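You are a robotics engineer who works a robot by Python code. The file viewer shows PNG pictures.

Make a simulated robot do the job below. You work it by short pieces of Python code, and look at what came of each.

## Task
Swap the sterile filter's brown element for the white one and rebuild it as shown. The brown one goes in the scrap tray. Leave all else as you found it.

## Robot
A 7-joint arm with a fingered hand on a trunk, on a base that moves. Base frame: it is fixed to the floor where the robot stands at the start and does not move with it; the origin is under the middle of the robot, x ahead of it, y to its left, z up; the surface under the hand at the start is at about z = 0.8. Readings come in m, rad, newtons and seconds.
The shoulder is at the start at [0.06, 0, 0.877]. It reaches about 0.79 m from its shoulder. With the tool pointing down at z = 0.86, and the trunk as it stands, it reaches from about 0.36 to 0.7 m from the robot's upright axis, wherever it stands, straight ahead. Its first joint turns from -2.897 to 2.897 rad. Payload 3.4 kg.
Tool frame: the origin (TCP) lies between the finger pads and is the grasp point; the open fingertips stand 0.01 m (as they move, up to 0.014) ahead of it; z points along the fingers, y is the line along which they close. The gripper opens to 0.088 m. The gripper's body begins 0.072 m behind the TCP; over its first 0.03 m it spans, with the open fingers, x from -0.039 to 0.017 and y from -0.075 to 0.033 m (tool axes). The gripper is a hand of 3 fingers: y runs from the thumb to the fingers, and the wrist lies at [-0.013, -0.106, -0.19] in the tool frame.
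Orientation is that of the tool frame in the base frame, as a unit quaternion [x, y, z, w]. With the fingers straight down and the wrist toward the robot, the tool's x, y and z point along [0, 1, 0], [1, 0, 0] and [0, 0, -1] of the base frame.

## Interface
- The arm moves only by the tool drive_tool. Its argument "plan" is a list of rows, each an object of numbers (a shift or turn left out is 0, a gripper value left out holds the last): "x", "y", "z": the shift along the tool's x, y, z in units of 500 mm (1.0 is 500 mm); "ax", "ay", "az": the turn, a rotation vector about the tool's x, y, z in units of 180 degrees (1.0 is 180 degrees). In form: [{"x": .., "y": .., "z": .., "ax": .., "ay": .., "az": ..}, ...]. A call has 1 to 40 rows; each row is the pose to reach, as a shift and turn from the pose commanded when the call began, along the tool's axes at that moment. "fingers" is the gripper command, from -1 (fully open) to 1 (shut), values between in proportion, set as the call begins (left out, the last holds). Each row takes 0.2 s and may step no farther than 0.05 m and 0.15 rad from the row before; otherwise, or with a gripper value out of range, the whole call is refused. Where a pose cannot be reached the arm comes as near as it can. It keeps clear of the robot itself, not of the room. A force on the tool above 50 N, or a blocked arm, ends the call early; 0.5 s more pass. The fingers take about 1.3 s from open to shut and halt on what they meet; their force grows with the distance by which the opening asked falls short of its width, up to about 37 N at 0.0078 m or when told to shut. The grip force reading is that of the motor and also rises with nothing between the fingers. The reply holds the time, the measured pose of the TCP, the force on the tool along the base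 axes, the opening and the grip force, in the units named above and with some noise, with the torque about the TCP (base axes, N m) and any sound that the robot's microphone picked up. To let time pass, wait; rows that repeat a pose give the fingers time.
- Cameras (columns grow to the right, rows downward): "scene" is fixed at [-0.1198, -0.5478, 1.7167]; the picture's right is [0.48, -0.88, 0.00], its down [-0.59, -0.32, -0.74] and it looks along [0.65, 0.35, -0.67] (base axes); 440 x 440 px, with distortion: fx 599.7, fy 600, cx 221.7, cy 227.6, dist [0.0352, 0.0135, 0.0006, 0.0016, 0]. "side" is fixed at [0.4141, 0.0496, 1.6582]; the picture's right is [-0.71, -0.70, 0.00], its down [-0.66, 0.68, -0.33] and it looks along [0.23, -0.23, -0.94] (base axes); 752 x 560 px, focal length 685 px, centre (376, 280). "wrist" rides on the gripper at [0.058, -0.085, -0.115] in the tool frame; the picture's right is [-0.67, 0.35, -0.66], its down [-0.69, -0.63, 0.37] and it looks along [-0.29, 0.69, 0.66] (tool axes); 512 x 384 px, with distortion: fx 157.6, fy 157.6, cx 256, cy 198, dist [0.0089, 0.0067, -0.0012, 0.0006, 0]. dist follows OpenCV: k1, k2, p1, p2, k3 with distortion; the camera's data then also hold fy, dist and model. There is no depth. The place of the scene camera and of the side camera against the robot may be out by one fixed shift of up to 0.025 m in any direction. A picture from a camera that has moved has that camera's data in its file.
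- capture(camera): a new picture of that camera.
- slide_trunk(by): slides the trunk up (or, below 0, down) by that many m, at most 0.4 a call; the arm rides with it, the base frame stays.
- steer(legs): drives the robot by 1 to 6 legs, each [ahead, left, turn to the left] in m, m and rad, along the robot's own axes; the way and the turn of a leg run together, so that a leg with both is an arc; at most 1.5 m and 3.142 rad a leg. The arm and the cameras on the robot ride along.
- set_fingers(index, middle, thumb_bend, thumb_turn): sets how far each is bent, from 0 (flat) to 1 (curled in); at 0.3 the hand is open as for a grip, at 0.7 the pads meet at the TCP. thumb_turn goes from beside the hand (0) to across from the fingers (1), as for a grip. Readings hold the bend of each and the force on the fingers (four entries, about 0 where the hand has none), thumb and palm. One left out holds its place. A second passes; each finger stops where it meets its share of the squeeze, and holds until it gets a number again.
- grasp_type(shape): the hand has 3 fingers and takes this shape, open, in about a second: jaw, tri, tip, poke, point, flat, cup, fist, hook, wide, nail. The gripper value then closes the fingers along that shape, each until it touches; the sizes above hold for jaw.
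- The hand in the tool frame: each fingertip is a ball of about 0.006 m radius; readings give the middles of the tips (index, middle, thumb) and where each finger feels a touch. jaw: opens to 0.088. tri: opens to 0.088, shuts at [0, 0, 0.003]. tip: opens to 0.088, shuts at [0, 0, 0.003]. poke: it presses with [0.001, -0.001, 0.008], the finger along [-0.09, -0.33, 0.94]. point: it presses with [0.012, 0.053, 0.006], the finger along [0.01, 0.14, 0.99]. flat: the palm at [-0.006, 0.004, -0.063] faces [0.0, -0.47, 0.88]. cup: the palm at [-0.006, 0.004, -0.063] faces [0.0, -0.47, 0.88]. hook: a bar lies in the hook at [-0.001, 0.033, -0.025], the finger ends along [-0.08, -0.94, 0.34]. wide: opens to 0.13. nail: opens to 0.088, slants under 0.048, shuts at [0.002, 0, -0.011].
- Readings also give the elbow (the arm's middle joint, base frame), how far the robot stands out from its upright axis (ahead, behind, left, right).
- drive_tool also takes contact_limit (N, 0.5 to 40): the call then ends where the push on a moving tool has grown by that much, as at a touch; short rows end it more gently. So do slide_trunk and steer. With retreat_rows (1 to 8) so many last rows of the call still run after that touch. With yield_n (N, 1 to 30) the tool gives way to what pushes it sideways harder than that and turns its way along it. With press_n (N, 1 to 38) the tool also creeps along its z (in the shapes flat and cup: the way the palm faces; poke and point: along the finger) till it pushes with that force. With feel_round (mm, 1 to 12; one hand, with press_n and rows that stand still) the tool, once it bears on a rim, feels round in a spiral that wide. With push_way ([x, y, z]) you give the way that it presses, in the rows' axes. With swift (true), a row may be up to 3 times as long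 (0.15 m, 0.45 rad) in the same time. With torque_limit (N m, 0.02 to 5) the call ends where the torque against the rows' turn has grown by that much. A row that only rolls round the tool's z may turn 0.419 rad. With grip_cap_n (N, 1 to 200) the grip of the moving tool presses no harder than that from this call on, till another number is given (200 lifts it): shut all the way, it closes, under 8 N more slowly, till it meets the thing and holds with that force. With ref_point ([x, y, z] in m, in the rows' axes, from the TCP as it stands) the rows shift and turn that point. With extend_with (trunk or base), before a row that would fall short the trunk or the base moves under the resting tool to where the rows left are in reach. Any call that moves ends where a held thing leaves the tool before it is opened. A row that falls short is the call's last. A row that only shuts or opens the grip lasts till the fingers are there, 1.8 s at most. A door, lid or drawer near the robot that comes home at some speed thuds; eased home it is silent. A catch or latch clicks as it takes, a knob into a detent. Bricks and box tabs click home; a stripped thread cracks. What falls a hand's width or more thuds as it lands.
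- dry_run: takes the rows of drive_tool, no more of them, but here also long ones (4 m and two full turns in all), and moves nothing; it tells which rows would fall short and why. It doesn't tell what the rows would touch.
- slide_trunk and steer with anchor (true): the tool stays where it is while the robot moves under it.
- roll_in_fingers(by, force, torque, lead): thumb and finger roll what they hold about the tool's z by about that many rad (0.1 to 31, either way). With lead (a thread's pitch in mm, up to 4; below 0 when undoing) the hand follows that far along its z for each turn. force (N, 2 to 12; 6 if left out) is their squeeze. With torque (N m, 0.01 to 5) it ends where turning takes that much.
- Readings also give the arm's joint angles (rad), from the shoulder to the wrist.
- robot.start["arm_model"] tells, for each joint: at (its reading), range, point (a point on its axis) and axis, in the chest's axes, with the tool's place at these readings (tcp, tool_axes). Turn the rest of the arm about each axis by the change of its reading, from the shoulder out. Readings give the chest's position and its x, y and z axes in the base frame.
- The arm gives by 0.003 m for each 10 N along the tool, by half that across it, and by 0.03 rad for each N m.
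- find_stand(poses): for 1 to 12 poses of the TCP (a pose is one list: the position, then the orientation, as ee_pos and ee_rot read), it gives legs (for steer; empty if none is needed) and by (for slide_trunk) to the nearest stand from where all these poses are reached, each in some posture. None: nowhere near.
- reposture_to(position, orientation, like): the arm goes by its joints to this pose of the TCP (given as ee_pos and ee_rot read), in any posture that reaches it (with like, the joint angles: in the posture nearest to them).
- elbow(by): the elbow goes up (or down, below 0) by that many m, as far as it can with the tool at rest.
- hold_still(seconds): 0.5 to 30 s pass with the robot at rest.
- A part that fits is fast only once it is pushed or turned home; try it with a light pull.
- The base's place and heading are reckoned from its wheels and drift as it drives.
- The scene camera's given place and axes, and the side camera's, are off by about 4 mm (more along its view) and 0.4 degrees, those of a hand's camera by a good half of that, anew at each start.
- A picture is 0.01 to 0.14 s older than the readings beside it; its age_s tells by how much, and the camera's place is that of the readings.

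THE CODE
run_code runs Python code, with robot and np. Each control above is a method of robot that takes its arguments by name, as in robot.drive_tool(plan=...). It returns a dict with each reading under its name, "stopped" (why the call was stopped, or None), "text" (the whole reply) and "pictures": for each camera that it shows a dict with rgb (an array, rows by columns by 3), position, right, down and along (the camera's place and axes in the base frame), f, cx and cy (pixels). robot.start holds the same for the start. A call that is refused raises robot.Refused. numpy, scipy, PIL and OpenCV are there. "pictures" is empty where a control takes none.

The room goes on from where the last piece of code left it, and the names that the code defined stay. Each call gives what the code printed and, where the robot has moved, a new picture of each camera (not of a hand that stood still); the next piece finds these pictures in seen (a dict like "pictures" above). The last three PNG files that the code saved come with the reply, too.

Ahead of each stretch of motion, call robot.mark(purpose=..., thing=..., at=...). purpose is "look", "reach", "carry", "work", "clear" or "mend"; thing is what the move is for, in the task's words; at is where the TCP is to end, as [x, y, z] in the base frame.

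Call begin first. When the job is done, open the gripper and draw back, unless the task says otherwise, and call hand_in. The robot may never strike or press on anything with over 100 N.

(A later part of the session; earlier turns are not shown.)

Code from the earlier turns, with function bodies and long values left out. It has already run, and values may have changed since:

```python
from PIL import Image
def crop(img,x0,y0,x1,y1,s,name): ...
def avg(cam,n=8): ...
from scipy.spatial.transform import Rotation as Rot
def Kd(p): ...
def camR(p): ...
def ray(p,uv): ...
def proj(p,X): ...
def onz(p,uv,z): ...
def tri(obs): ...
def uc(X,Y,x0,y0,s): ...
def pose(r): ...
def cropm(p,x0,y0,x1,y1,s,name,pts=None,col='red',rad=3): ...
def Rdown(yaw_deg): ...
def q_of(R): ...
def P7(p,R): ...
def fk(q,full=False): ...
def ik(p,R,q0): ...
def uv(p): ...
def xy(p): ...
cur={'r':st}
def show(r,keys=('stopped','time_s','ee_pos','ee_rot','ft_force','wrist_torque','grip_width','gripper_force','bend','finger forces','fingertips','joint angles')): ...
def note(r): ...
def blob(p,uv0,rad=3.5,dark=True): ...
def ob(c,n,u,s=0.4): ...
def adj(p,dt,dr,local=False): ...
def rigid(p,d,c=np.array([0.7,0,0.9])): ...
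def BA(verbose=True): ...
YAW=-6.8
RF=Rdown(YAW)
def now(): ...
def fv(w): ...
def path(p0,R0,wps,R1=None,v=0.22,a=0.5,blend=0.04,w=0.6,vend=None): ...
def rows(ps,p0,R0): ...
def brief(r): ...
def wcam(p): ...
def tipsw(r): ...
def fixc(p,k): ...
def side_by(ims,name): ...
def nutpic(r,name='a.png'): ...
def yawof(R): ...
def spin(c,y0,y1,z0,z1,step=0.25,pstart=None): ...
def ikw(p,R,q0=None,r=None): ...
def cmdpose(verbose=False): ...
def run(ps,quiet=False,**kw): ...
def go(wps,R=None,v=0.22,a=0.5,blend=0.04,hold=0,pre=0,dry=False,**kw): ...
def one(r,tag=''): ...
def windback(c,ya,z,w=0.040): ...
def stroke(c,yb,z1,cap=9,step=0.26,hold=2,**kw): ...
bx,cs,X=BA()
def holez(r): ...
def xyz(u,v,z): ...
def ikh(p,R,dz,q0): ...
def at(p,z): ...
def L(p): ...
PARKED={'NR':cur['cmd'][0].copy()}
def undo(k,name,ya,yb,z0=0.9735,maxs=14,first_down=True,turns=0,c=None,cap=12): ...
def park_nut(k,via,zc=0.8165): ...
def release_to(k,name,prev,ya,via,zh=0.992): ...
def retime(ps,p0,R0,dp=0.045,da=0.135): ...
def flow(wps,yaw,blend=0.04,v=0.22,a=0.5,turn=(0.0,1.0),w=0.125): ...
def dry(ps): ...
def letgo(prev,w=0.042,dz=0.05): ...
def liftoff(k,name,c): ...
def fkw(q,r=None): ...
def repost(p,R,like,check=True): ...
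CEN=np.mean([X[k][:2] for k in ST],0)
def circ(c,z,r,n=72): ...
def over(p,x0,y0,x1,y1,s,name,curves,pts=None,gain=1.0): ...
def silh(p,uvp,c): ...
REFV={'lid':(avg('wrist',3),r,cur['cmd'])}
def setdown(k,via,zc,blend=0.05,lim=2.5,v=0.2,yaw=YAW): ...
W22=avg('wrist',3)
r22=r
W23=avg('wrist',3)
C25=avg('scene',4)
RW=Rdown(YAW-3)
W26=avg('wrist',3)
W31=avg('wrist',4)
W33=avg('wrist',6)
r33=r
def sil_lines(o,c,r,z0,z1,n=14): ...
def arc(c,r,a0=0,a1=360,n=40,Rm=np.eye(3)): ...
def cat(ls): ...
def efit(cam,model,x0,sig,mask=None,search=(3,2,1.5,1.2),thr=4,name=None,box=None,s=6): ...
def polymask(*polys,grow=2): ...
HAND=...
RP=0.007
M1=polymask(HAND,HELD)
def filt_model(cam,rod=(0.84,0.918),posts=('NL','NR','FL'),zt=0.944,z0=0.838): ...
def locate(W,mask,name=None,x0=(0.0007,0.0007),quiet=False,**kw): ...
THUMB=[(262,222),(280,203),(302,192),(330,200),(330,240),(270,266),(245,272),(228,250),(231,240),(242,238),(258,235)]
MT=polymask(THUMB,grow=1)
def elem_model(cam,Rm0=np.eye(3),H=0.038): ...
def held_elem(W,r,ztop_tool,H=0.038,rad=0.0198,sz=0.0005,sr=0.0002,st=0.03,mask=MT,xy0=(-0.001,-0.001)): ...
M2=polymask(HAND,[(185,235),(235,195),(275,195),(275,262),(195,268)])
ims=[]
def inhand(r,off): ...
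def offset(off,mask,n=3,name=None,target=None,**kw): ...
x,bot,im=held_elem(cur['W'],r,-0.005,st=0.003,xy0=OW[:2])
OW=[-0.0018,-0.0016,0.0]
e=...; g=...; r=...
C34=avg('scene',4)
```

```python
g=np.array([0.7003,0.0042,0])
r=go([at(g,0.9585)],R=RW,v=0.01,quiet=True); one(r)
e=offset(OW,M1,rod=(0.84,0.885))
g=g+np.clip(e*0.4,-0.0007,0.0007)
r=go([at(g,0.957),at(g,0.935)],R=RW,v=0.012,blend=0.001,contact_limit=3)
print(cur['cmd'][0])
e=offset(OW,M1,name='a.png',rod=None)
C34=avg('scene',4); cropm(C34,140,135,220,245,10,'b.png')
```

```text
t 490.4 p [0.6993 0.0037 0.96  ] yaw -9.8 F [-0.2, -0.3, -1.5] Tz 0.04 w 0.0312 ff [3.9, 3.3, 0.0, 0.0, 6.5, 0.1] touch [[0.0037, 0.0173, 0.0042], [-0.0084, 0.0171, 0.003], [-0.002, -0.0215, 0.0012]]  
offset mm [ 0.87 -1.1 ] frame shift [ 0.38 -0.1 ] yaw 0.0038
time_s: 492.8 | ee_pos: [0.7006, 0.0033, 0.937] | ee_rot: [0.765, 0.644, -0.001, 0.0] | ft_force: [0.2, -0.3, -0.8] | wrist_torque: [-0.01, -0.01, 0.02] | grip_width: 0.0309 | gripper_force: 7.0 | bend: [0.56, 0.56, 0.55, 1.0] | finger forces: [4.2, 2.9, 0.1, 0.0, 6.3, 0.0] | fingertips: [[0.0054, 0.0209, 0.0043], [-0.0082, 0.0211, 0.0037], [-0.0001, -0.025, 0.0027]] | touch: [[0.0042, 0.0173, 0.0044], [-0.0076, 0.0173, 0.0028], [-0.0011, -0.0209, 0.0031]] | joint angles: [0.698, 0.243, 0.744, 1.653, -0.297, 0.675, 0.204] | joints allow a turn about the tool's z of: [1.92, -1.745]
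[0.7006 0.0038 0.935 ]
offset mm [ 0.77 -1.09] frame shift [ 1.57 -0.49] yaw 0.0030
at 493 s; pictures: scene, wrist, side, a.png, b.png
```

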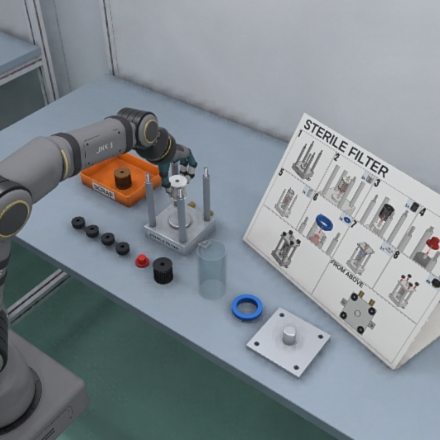

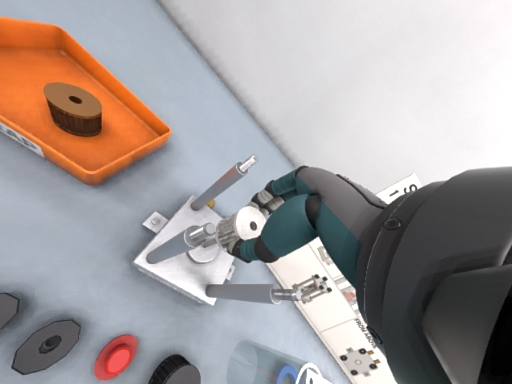

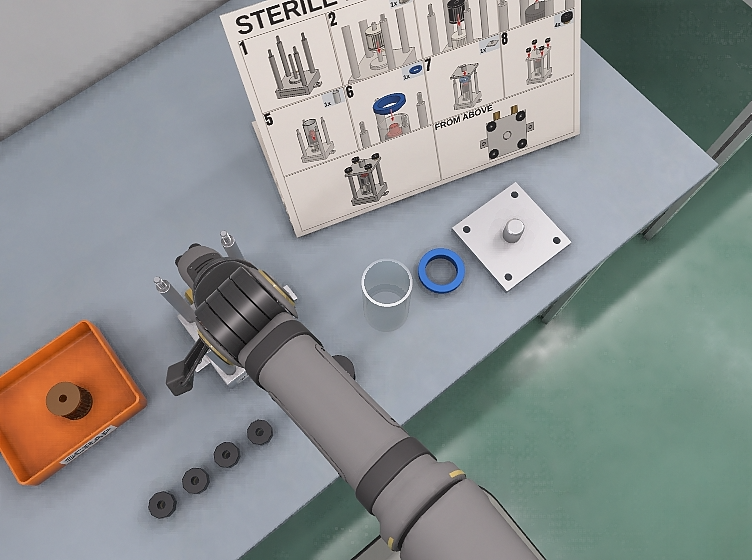

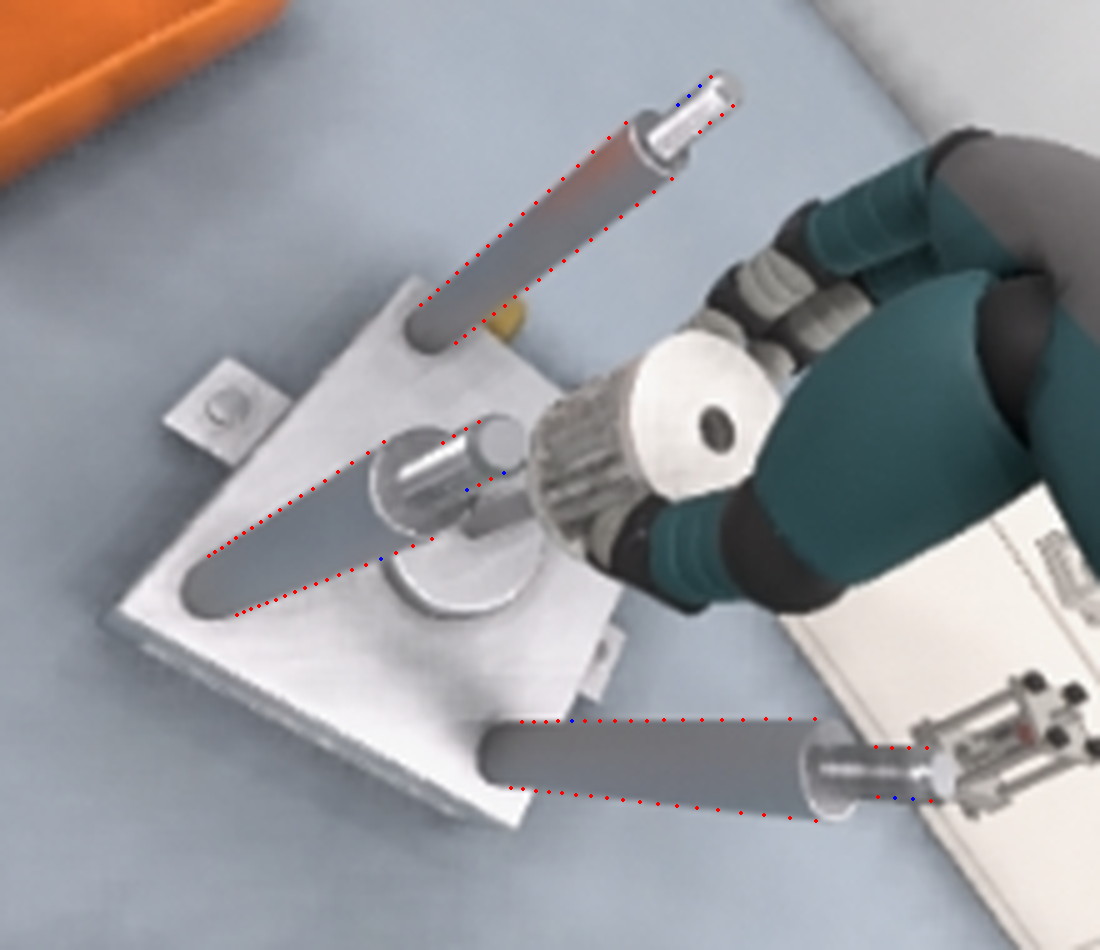

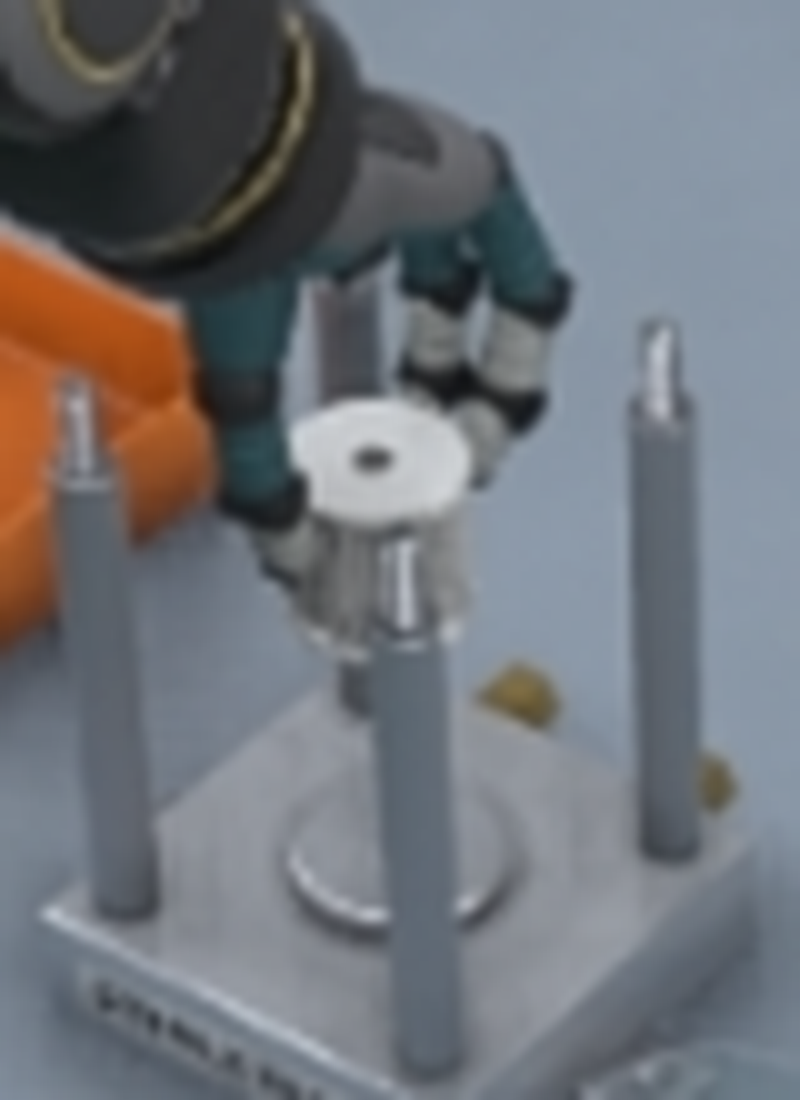

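```python
g=cur['cmd'][0]+[0.0003,-0.0007,0]
r=go([at(g,0.92),at(g,0.861)],R=RW,v=0.025,blend=0.001,contact_limit=4)
print(cur['cmd'][0])
W35=avg('wrist',3); C35=avg('scene',6)
side_by([cropm(REFV['brown'][0],180,170,290,280,7,None),cropm(W35,180,170,290,280,7,None)],'a.png')
side_by([over(fixc(C25,'C'),150,175,210,245,12,None,[circ(CEN,0.873,0.0198)]),over(fixc(C35,'C'),150,175,210,245,12,None,[circ(CEN,0.873,0.0198)])],'b.png')
```

```text
time_s: 496.7 | ee_pos: [0.7013, 0.0046, 0.8677] | ee_rot: [0.765, 0.644, -0.001, 0.0] | ft_force: [-1.0, -0.2, 1.8] | wrist_torque: [0.01, -0.02, -0.02] | grip_width: 0.0331 | gripper_force: 8.2 | bend: [0.58, 0.57, 0.54, 1.0] | finger forces: [4.1, 3.8, 0.1, 0.1, 7.7, 0.0] | fingertips: [[0.0065, 0.0196, 0.0034], [-0.0092, 0.0208, 0.0036], [-0.0011, -0.0247, 0.0028]] | touch: [[0.0043, 0.0159, 0.0034], [-0.0072, 0.0174, 0.0032], [-0.0018, -0.0206, 0.0016]] | joint angles: [0.618, 0.311, 0.651, 1.792, -0.419, 0.478, 0.314] | joints allow a turn about the tool's z of: [2.094, -1.92] | stopped in row 16: the force on the tool changed by as much as was asked; the commanded pose now lies on the row's line, as far along as the tool got
[0.7008 0.0031 0.8681]
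at 497 s; pictures: scene, wrist, side, a.png, b.png
```

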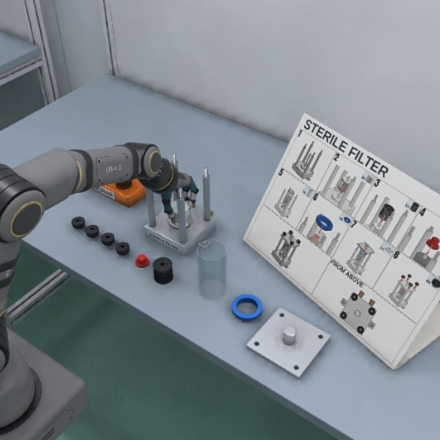

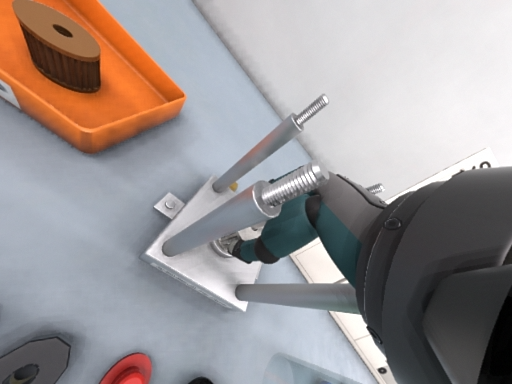

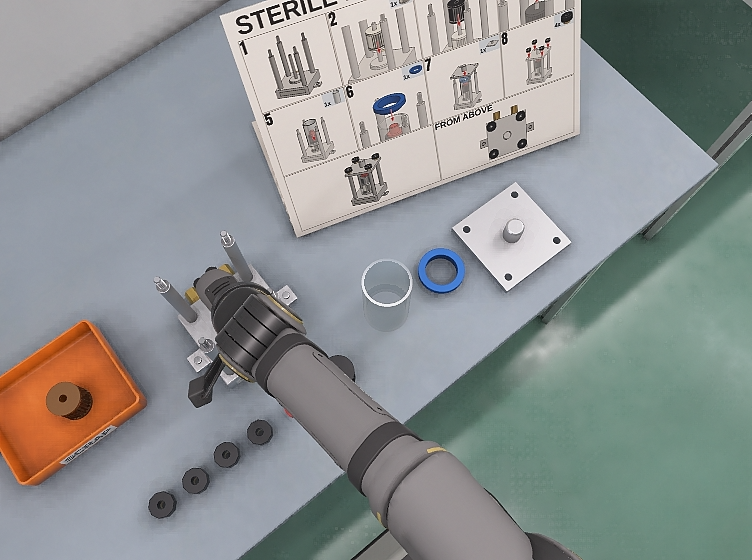

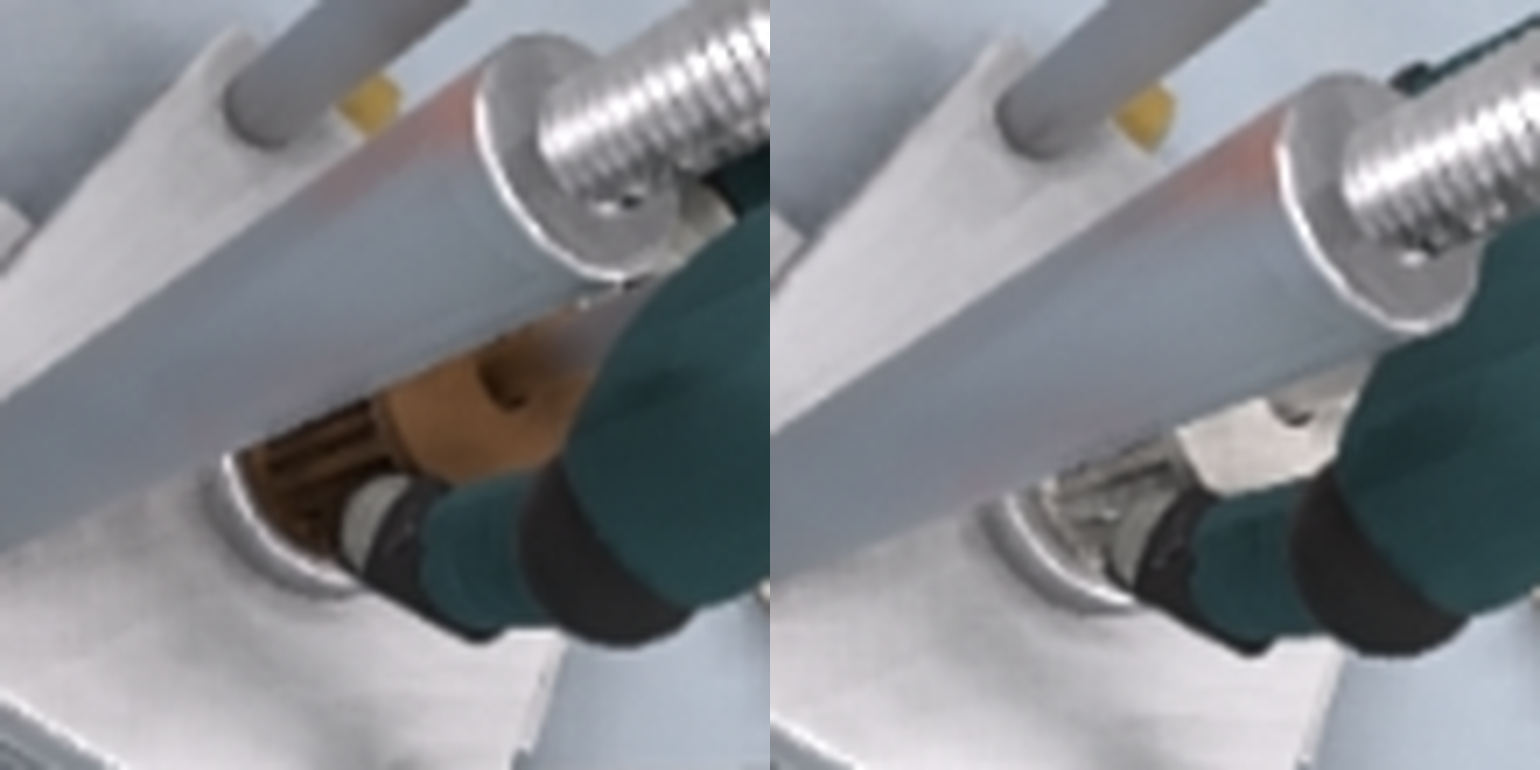

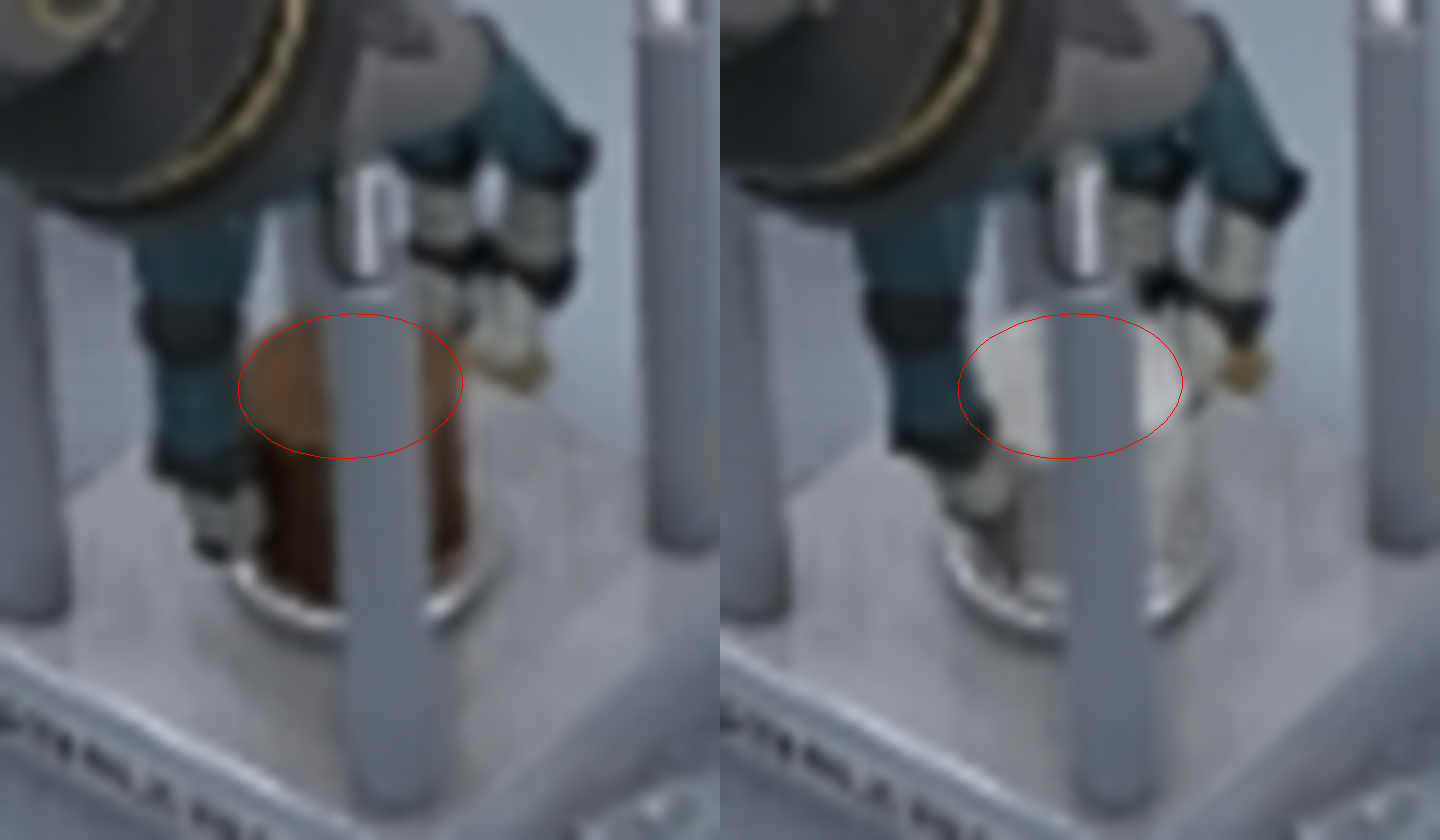

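```python
import inspect
S=avg('side',6); C=avg('scene',6); W=avg('wrist',3)
Image.fromarray(S['rgb']).save('a.png'); Image.fromarray(C['rgb']).resize((880,880),Image.LANCZOS).save('b.png'); Image.fromarray(W['rgb']).resize((1024,768),Image.LANCZOS).save('c.png')
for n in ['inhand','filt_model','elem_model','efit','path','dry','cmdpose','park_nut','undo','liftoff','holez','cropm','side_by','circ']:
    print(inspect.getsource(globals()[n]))
print(cur['r']['text'])
```

```text
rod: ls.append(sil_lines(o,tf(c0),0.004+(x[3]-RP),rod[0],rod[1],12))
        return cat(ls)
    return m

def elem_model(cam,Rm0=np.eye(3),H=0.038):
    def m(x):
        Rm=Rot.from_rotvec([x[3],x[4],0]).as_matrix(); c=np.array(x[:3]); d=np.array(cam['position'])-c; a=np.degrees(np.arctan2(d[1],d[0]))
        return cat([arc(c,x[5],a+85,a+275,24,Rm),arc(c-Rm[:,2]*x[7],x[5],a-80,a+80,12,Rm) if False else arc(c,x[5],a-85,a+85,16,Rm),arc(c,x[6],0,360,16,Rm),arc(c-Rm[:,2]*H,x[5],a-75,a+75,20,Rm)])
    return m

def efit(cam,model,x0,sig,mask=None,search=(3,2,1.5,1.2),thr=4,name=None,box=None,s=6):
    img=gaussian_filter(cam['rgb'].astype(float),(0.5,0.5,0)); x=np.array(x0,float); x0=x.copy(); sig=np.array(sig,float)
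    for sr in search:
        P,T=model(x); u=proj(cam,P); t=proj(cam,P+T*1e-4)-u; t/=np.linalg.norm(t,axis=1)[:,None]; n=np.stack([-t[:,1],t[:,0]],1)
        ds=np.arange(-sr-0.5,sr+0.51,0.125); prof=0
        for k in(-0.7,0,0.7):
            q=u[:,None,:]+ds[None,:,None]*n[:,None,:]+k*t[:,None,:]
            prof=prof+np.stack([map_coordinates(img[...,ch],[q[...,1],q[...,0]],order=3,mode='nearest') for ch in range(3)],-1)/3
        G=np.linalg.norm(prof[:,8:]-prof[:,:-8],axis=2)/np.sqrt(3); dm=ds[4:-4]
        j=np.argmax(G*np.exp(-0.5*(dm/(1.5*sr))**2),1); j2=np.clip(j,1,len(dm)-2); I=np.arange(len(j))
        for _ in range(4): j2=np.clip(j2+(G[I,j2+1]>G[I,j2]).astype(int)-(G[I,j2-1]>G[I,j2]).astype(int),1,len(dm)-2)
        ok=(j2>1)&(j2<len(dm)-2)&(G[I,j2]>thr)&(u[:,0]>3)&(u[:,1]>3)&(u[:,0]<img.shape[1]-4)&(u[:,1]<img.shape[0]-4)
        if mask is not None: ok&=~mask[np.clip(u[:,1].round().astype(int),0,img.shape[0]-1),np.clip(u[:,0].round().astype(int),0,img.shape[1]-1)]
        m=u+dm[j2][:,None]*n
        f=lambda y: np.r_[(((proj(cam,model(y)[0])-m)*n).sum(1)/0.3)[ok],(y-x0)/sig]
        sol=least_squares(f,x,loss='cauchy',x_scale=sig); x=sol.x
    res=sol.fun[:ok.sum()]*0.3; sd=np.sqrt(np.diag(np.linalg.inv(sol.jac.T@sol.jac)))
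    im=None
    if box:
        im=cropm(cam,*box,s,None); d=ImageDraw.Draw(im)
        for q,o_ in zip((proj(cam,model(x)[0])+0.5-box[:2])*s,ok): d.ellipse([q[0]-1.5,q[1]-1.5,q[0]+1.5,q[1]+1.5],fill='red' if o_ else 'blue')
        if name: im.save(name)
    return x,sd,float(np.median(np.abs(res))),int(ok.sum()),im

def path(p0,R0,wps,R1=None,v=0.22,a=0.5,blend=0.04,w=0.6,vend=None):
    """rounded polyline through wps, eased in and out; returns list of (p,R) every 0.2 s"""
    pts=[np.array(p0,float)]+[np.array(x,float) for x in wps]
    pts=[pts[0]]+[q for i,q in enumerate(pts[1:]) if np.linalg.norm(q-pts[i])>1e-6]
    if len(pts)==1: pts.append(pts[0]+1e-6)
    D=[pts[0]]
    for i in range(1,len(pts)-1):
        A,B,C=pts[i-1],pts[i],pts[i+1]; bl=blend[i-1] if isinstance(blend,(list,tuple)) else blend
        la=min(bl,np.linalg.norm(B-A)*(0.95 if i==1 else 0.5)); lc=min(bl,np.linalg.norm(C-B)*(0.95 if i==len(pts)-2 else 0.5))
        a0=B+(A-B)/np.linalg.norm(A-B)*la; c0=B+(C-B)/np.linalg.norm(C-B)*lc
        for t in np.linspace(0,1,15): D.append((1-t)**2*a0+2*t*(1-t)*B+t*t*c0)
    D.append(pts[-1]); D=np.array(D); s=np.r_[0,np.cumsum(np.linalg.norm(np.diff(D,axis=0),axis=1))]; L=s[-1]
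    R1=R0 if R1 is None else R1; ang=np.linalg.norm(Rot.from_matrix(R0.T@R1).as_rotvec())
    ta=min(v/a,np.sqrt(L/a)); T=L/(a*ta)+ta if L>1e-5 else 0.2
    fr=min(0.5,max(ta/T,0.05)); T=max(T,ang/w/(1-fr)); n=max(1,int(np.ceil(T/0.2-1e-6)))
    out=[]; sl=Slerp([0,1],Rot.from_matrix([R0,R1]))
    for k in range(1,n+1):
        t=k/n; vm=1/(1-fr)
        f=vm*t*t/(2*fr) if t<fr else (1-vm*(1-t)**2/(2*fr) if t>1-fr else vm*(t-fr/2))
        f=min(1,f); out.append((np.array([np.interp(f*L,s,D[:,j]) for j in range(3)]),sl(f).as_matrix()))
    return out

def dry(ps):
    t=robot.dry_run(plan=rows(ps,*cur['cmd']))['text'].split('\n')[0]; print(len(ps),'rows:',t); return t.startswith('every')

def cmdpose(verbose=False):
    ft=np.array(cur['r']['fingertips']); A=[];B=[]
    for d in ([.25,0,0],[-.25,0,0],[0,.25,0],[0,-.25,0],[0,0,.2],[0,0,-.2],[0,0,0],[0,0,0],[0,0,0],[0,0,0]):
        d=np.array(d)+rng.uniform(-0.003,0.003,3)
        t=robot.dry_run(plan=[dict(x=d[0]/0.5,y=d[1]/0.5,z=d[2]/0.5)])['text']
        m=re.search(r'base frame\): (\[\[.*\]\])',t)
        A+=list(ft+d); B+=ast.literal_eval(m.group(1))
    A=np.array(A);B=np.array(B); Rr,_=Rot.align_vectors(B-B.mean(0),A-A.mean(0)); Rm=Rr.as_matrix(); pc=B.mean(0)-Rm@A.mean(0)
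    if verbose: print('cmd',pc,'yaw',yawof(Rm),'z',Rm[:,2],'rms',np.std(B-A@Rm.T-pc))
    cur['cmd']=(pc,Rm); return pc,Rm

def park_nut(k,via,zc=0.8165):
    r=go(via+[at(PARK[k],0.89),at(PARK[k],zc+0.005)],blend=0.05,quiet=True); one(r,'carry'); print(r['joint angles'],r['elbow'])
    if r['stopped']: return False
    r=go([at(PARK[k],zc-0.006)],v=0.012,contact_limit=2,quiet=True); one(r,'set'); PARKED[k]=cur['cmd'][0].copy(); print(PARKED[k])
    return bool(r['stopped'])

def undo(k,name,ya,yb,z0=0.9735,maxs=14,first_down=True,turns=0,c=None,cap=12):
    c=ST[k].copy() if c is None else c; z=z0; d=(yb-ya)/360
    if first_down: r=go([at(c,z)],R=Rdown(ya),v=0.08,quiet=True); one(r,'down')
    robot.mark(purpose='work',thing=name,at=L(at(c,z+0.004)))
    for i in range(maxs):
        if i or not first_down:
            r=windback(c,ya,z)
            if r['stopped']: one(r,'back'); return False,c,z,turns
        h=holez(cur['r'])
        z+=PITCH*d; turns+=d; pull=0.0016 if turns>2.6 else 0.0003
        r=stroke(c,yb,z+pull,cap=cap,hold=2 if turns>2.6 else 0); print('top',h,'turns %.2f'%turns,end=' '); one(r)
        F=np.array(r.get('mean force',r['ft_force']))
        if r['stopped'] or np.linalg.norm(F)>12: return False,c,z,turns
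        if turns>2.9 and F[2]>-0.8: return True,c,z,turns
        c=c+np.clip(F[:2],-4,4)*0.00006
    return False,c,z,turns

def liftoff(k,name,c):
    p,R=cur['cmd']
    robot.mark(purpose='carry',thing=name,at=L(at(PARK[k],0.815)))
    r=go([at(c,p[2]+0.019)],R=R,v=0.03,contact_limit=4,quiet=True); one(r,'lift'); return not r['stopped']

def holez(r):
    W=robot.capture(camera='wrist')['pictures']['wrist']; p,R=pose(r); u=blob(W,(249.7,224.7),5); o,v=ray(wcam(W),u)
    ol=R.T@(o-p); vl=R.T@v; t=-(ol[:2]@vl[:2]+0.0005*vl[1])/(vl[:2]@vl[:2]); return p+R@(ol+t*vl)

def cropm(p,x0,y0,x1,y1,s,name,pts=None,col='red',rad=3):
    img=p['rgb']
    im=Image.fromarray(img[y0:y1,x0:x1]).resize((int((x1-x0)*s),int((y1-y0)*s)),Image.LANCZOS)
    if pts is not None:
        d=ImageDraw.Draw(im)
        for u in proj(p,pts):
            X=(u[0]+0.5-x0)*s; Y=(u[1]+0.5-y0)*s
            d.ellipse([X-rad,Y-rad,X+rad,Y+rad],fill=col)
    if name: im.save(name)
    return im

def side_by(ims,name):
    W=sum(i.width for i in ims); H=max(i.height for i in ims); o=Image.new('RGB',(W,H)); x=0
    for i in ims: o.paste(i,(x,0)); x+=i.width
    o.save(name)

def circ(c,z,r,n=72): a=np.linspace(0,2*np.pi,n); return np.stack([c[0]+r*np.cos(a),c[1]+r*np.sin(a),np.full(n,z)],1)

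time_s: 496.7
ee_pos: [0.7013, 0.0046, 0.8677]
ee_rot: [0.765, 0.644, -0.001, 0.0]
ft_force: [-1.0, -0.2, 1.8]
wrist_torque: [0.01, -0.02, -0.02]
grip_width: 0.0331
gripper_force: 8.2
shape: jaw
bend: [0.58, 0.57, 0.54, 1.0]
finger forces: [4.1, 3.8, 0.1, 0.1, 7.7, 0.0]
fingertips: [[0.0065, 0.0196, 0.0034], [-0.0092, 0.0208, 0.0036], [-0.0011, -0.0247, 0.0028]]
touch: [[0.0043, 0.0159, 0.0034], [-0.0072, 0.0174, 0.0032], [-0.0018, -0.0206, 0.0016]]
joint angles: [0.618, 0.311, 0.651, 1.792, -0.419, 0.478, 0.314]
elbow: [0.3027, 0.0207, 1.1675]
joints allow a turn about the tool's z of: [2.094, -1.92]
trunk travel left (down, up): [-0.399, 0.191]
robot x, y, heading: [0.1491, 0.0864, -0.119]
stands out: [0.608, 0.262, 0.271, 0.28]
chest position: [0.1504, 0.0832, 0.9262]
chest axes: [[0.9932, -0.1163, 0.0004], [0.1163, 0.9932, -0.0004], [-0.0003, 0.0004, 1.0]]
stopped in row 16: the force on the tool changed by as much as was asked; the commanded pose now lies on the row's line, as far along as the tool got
at 497 s; pictures: a.png, b.png, c.png
```

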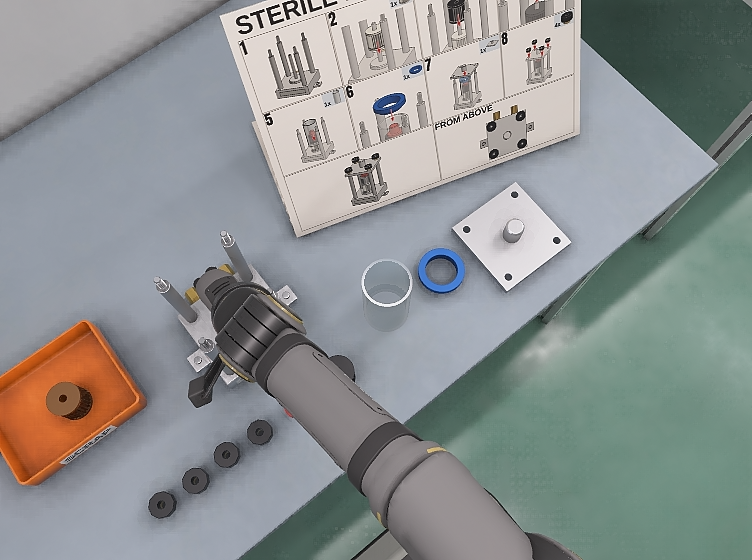

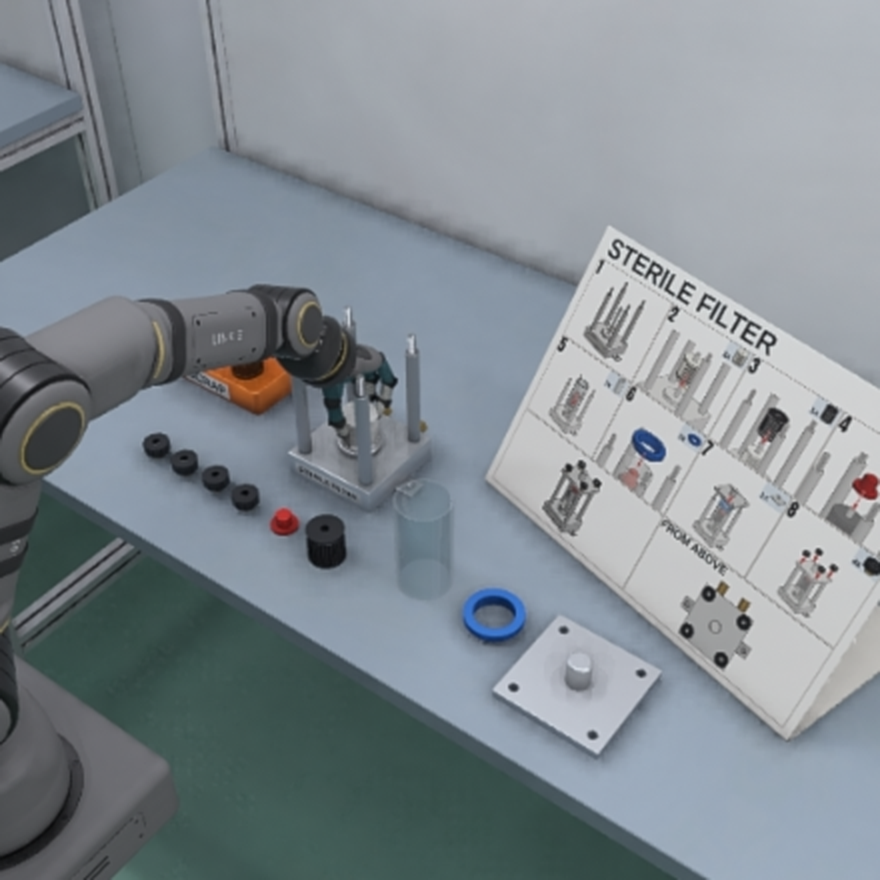

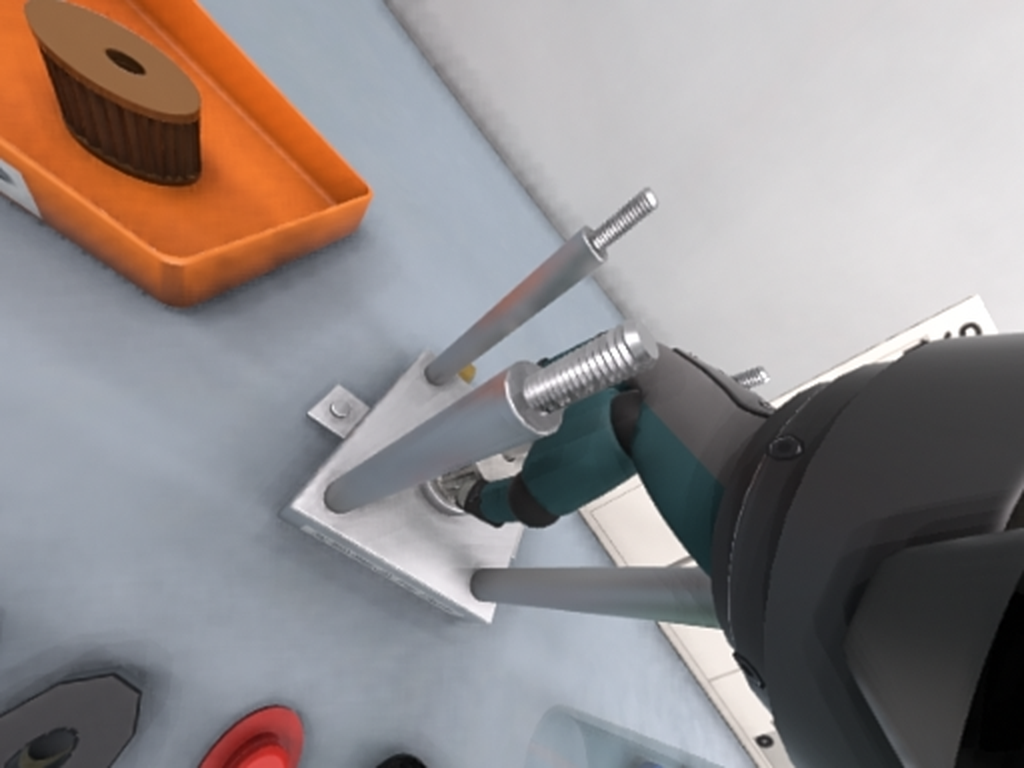

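```python
DR=np.array([0.0006,0.0007,0.0])
p0=cur['cmd'][0].copy()
robot.mark(purpose='clear',thing='white element',at=L(at(p0,1.0)))
r=run([cur['cmd']],fingers=fv(0.054),quiet=True); one(r,'open')
gb=PARKED['black']+DR
ps=flow([at(p0,1.015),xyz(0.60,0.05,1.015)*[1,1,0]+[0,0,1.015],at(gb,0.92),at(gb,0.8275)],YAW,blend=[0.025,0.05,0.04],v=0.2,a=0.4,turn=(0.4,0.8))
for p,R in ps: print(p.round(4),round(yawof(R),1))
dry(ps); print(xyz(0.60,0.05,1.015),gb)
```

```text
open t 498.1 p [0.7003 0.0025 0.8672] yaw -9.8 F [-0.17, 0.28, 0.73] Tz -0.01 w 0.0528 ff [0.0, 0.0, 0.0, 0.0, 0.0, 0.1] touch None  
[0.7008 0.0031 0.8751] -9.8
[0.7008 0.0031 0.896 ] -9.8
[0.7008 0.0031 0.93  ] -9.8
[0.7008 0.0031 0.9673] -9.8
[0.698  0.0024 1.0041] -9.8
[ 0.6658 -0.0063  1.015 ] -9.7
[ 0.63   -0.016   1.0127] -9.1
[ 0.5997 -0.0254  0.9942] -8.4
[ 0.5829 -0.032   0.9618] -7.7
[ 0.5727 -0.0366  0.9263] -7.1
[ 0.5683 -0.0386  0.8894] -6.8
[ 0.5681 -0.0387  0.8553] -6.8
[ 0.5681 -0.0387  0.8345] -6.8
[ 0.5681 -0.0387  0.8275] -6.8
14 rows: every row is in reach
[ 0.6016 -0.0235  1.015 ] [ 0.5681 -0.0387  0.8267]
at 498 s; pictures: scene, wrist, side
```

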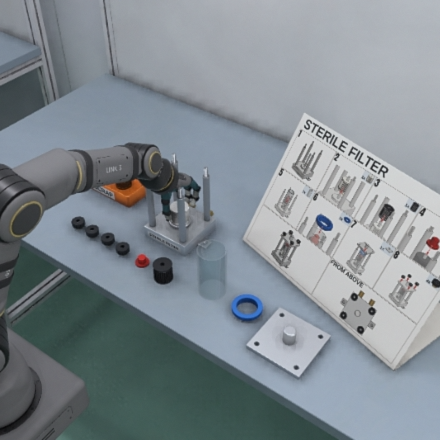

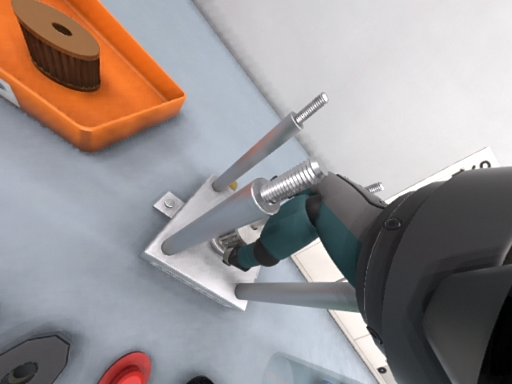

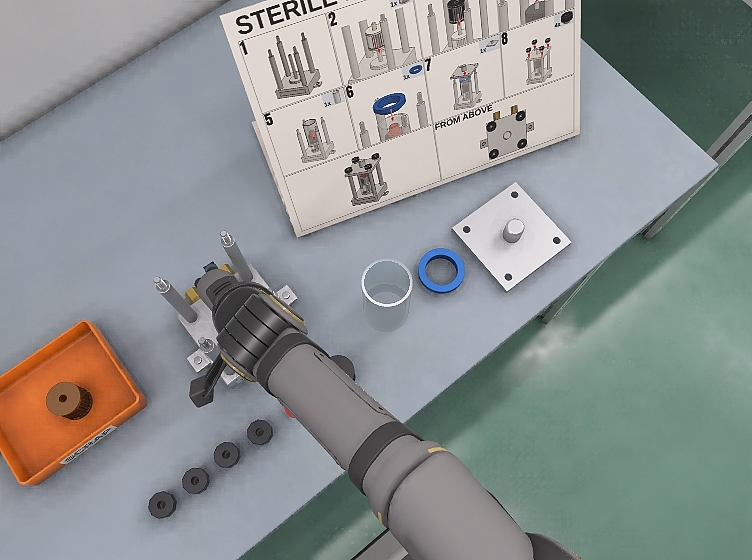

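```python
robot.mark(purpose='reach',thing='black element',at=L(at(gb,0.8275)))
r=run(ps,quiet=True); one(r,'reach'); print(r['joint angles'])
W=avg('wrist',3)
x,bot,im=held_elem(W,r,-0.011,H=0.039,st=0.002)
W0,r0,c0=REFV['blackpark']; x0,bot0,im0=held_elem(W0,r0,-0.011,H=0.039,st=0.002)
side_by([im,im0],'a.png')
S=avg('side',6); C=avg('scene',6)
side_by([over(fixc(S,'S'),150,220,310,390,5,None,[circ(CEN,0.873,0.0198)]),over(fixc(C,'C'),140,160,225,260,8,None,[circ(CEN,0.873,0.0198)])],'b.png')
```

```text
reach t 501.4 p [ 0.5682 -0.038   0.8276] yaw -7.0 F [-0.2, 0.3, 0.8] Tz -0.01 w 0.0529 ff [0.1, 0.0, 0.1, 0.1, 0.1, 0.0] touch None  
[0.698, -0.082, 0.38, 2.337, 0.705, 0.33, -0.915]
top [ 0.5688 -0.0425  0.8341] tool [-4.38  1.13 -6.46] tilt [-0.001 -0.   ] r [0.0202 0.0043] bottom [ 0.5688 -0.0425  0.7951] +- [0.74 0.73 1.08] res 0.13 n 50
top [ 0.5675 -0.0407  0.8353] tool [-0.83  0.1  -9.26] tilt [-0.001 -0.001] r [0.02   0.0042] bottom [ 0.5675 -0.0407  0.7963] +- [0.8  0.79 1.17] res 0.09 n 50
at 501 s; pictures: scene, wrist, side, a.png, b.png
```

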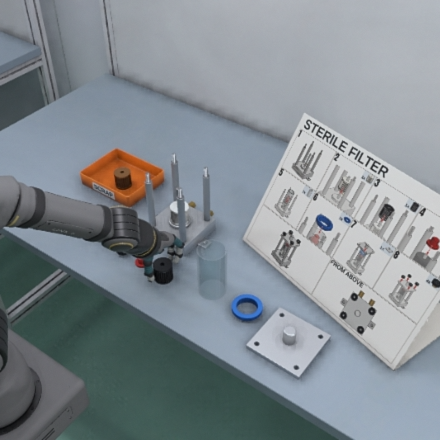

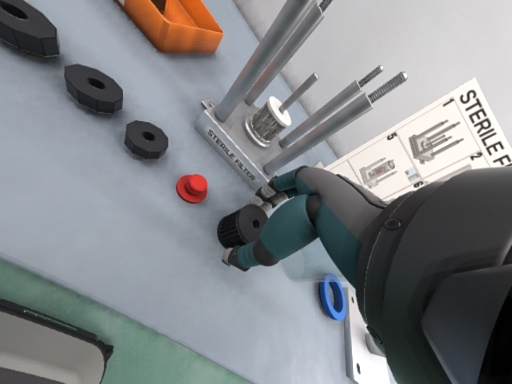

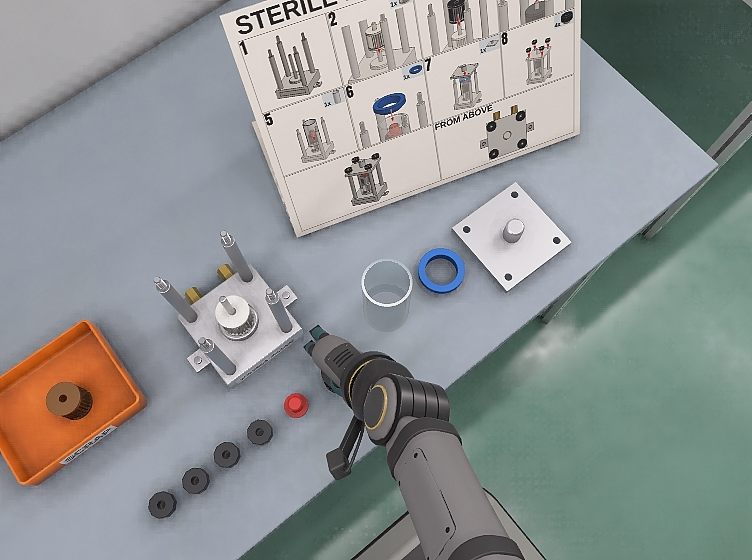

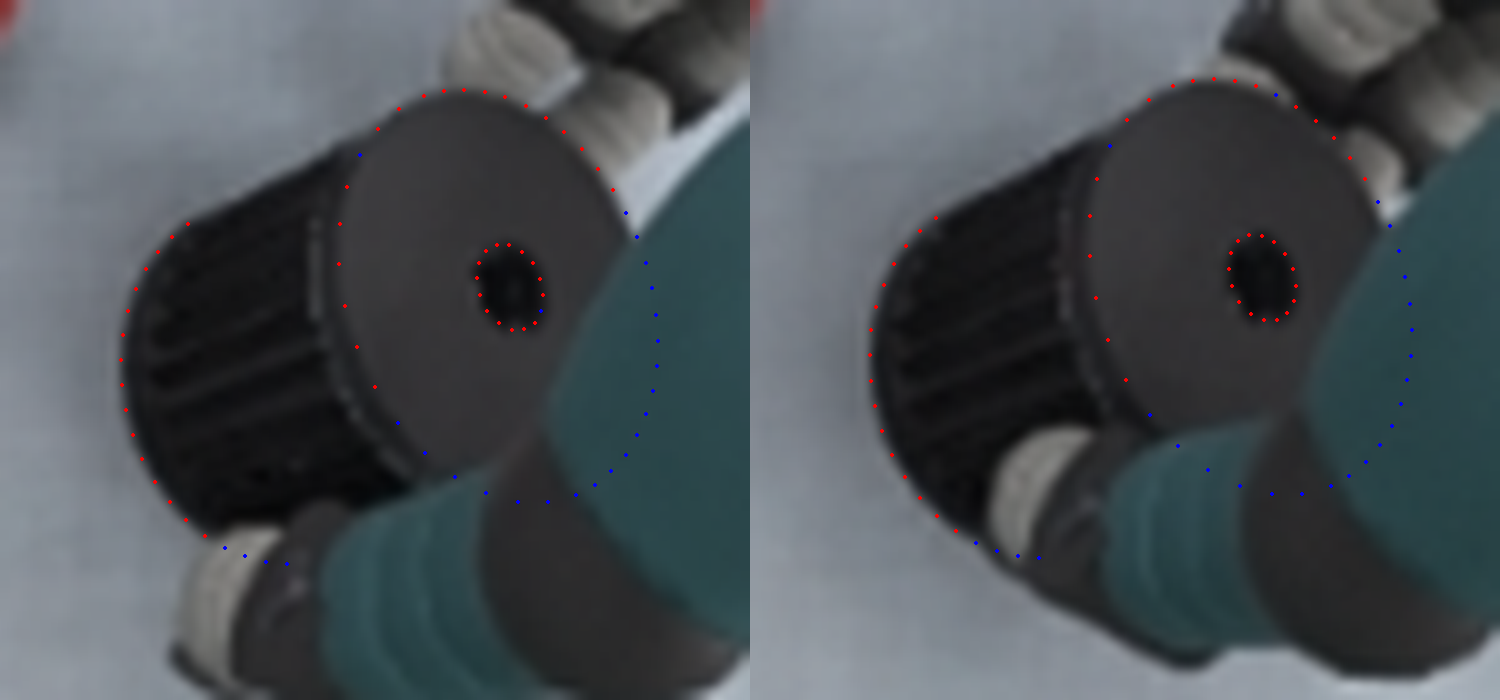

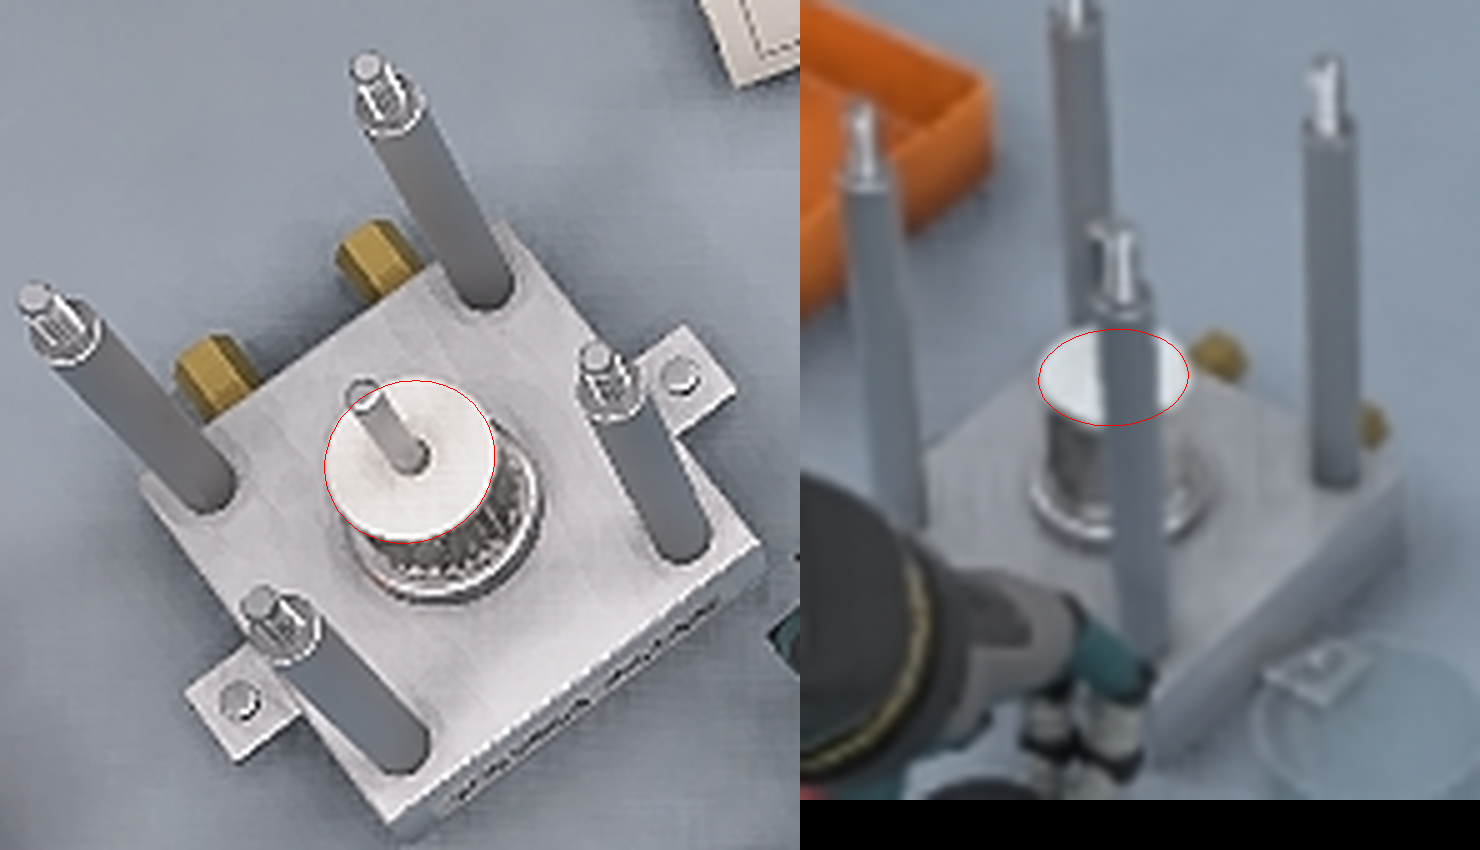

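```python
g=at(gb+[0,-0.0012,0],0.8272)
r=run([(g,RF)],fingers=1,grip_cap_n=10,quiet=True); one(r,'grip')
if r['grip_width']>0.028:
    robot.mark(purpose='carry',thing='black element',at=L(at(CEN+DR[:2],0.901)))
    tgt=at(CEN+np.array([0.0018,0.0012]),0.957)
    ps=flow([at(g,0.92),at(xyz(0.595,0.05,1),1.022),at(tgt,1.022),tgt],-9.8,blend=[0.04,0.045,0.025],v=0.2,a=0.4,turn=(0.3,0.7))
    for p,R in ps: print(p.round(4),round(yawof(R),1))
    dry(ps)
```

```text
grip t 502.2 p [ 0.5675 -0.0396  0.8251] yaw -7.0 F [-0.4, -0.3, 0.6] Tz -0.02 w 0.0378 ff [0.5, 0.0, 0.0, 0.0, 0.5, 0.1] touch [[0.0048, 0.0176, 0.0027], None, [0.0014, -0.0206, 0.0032]]  
[ 0.5681 -0.0399  0.8342] -6.8
[ 0.5681 -0.0399  0.8553] -6.8
[ 0.5683 -0.0398  0.8896] -6.8
[ 0.5719 -0.0376  0.9268] -6.8
[ 0.5802 -0.0327  0.963 ] -7.5
[ 0.5925 -0.0263  0.9976] -8.3
[ 0.6206 -0.0173  1.0193] -9.1
[ 0.6567 -0.0082  1.022 ] -9.8
[0.6921 0.0005 1.0171] -9.8
[0.6997 0.0024 0.9851] -9.8
[0.6997 0.0024 0.964 ] -9.8
[0.6997 0.0024 0.957 ] -9.8
12 rows: every row is in reach
at 502 s; pictures: scene, wrist, side
```

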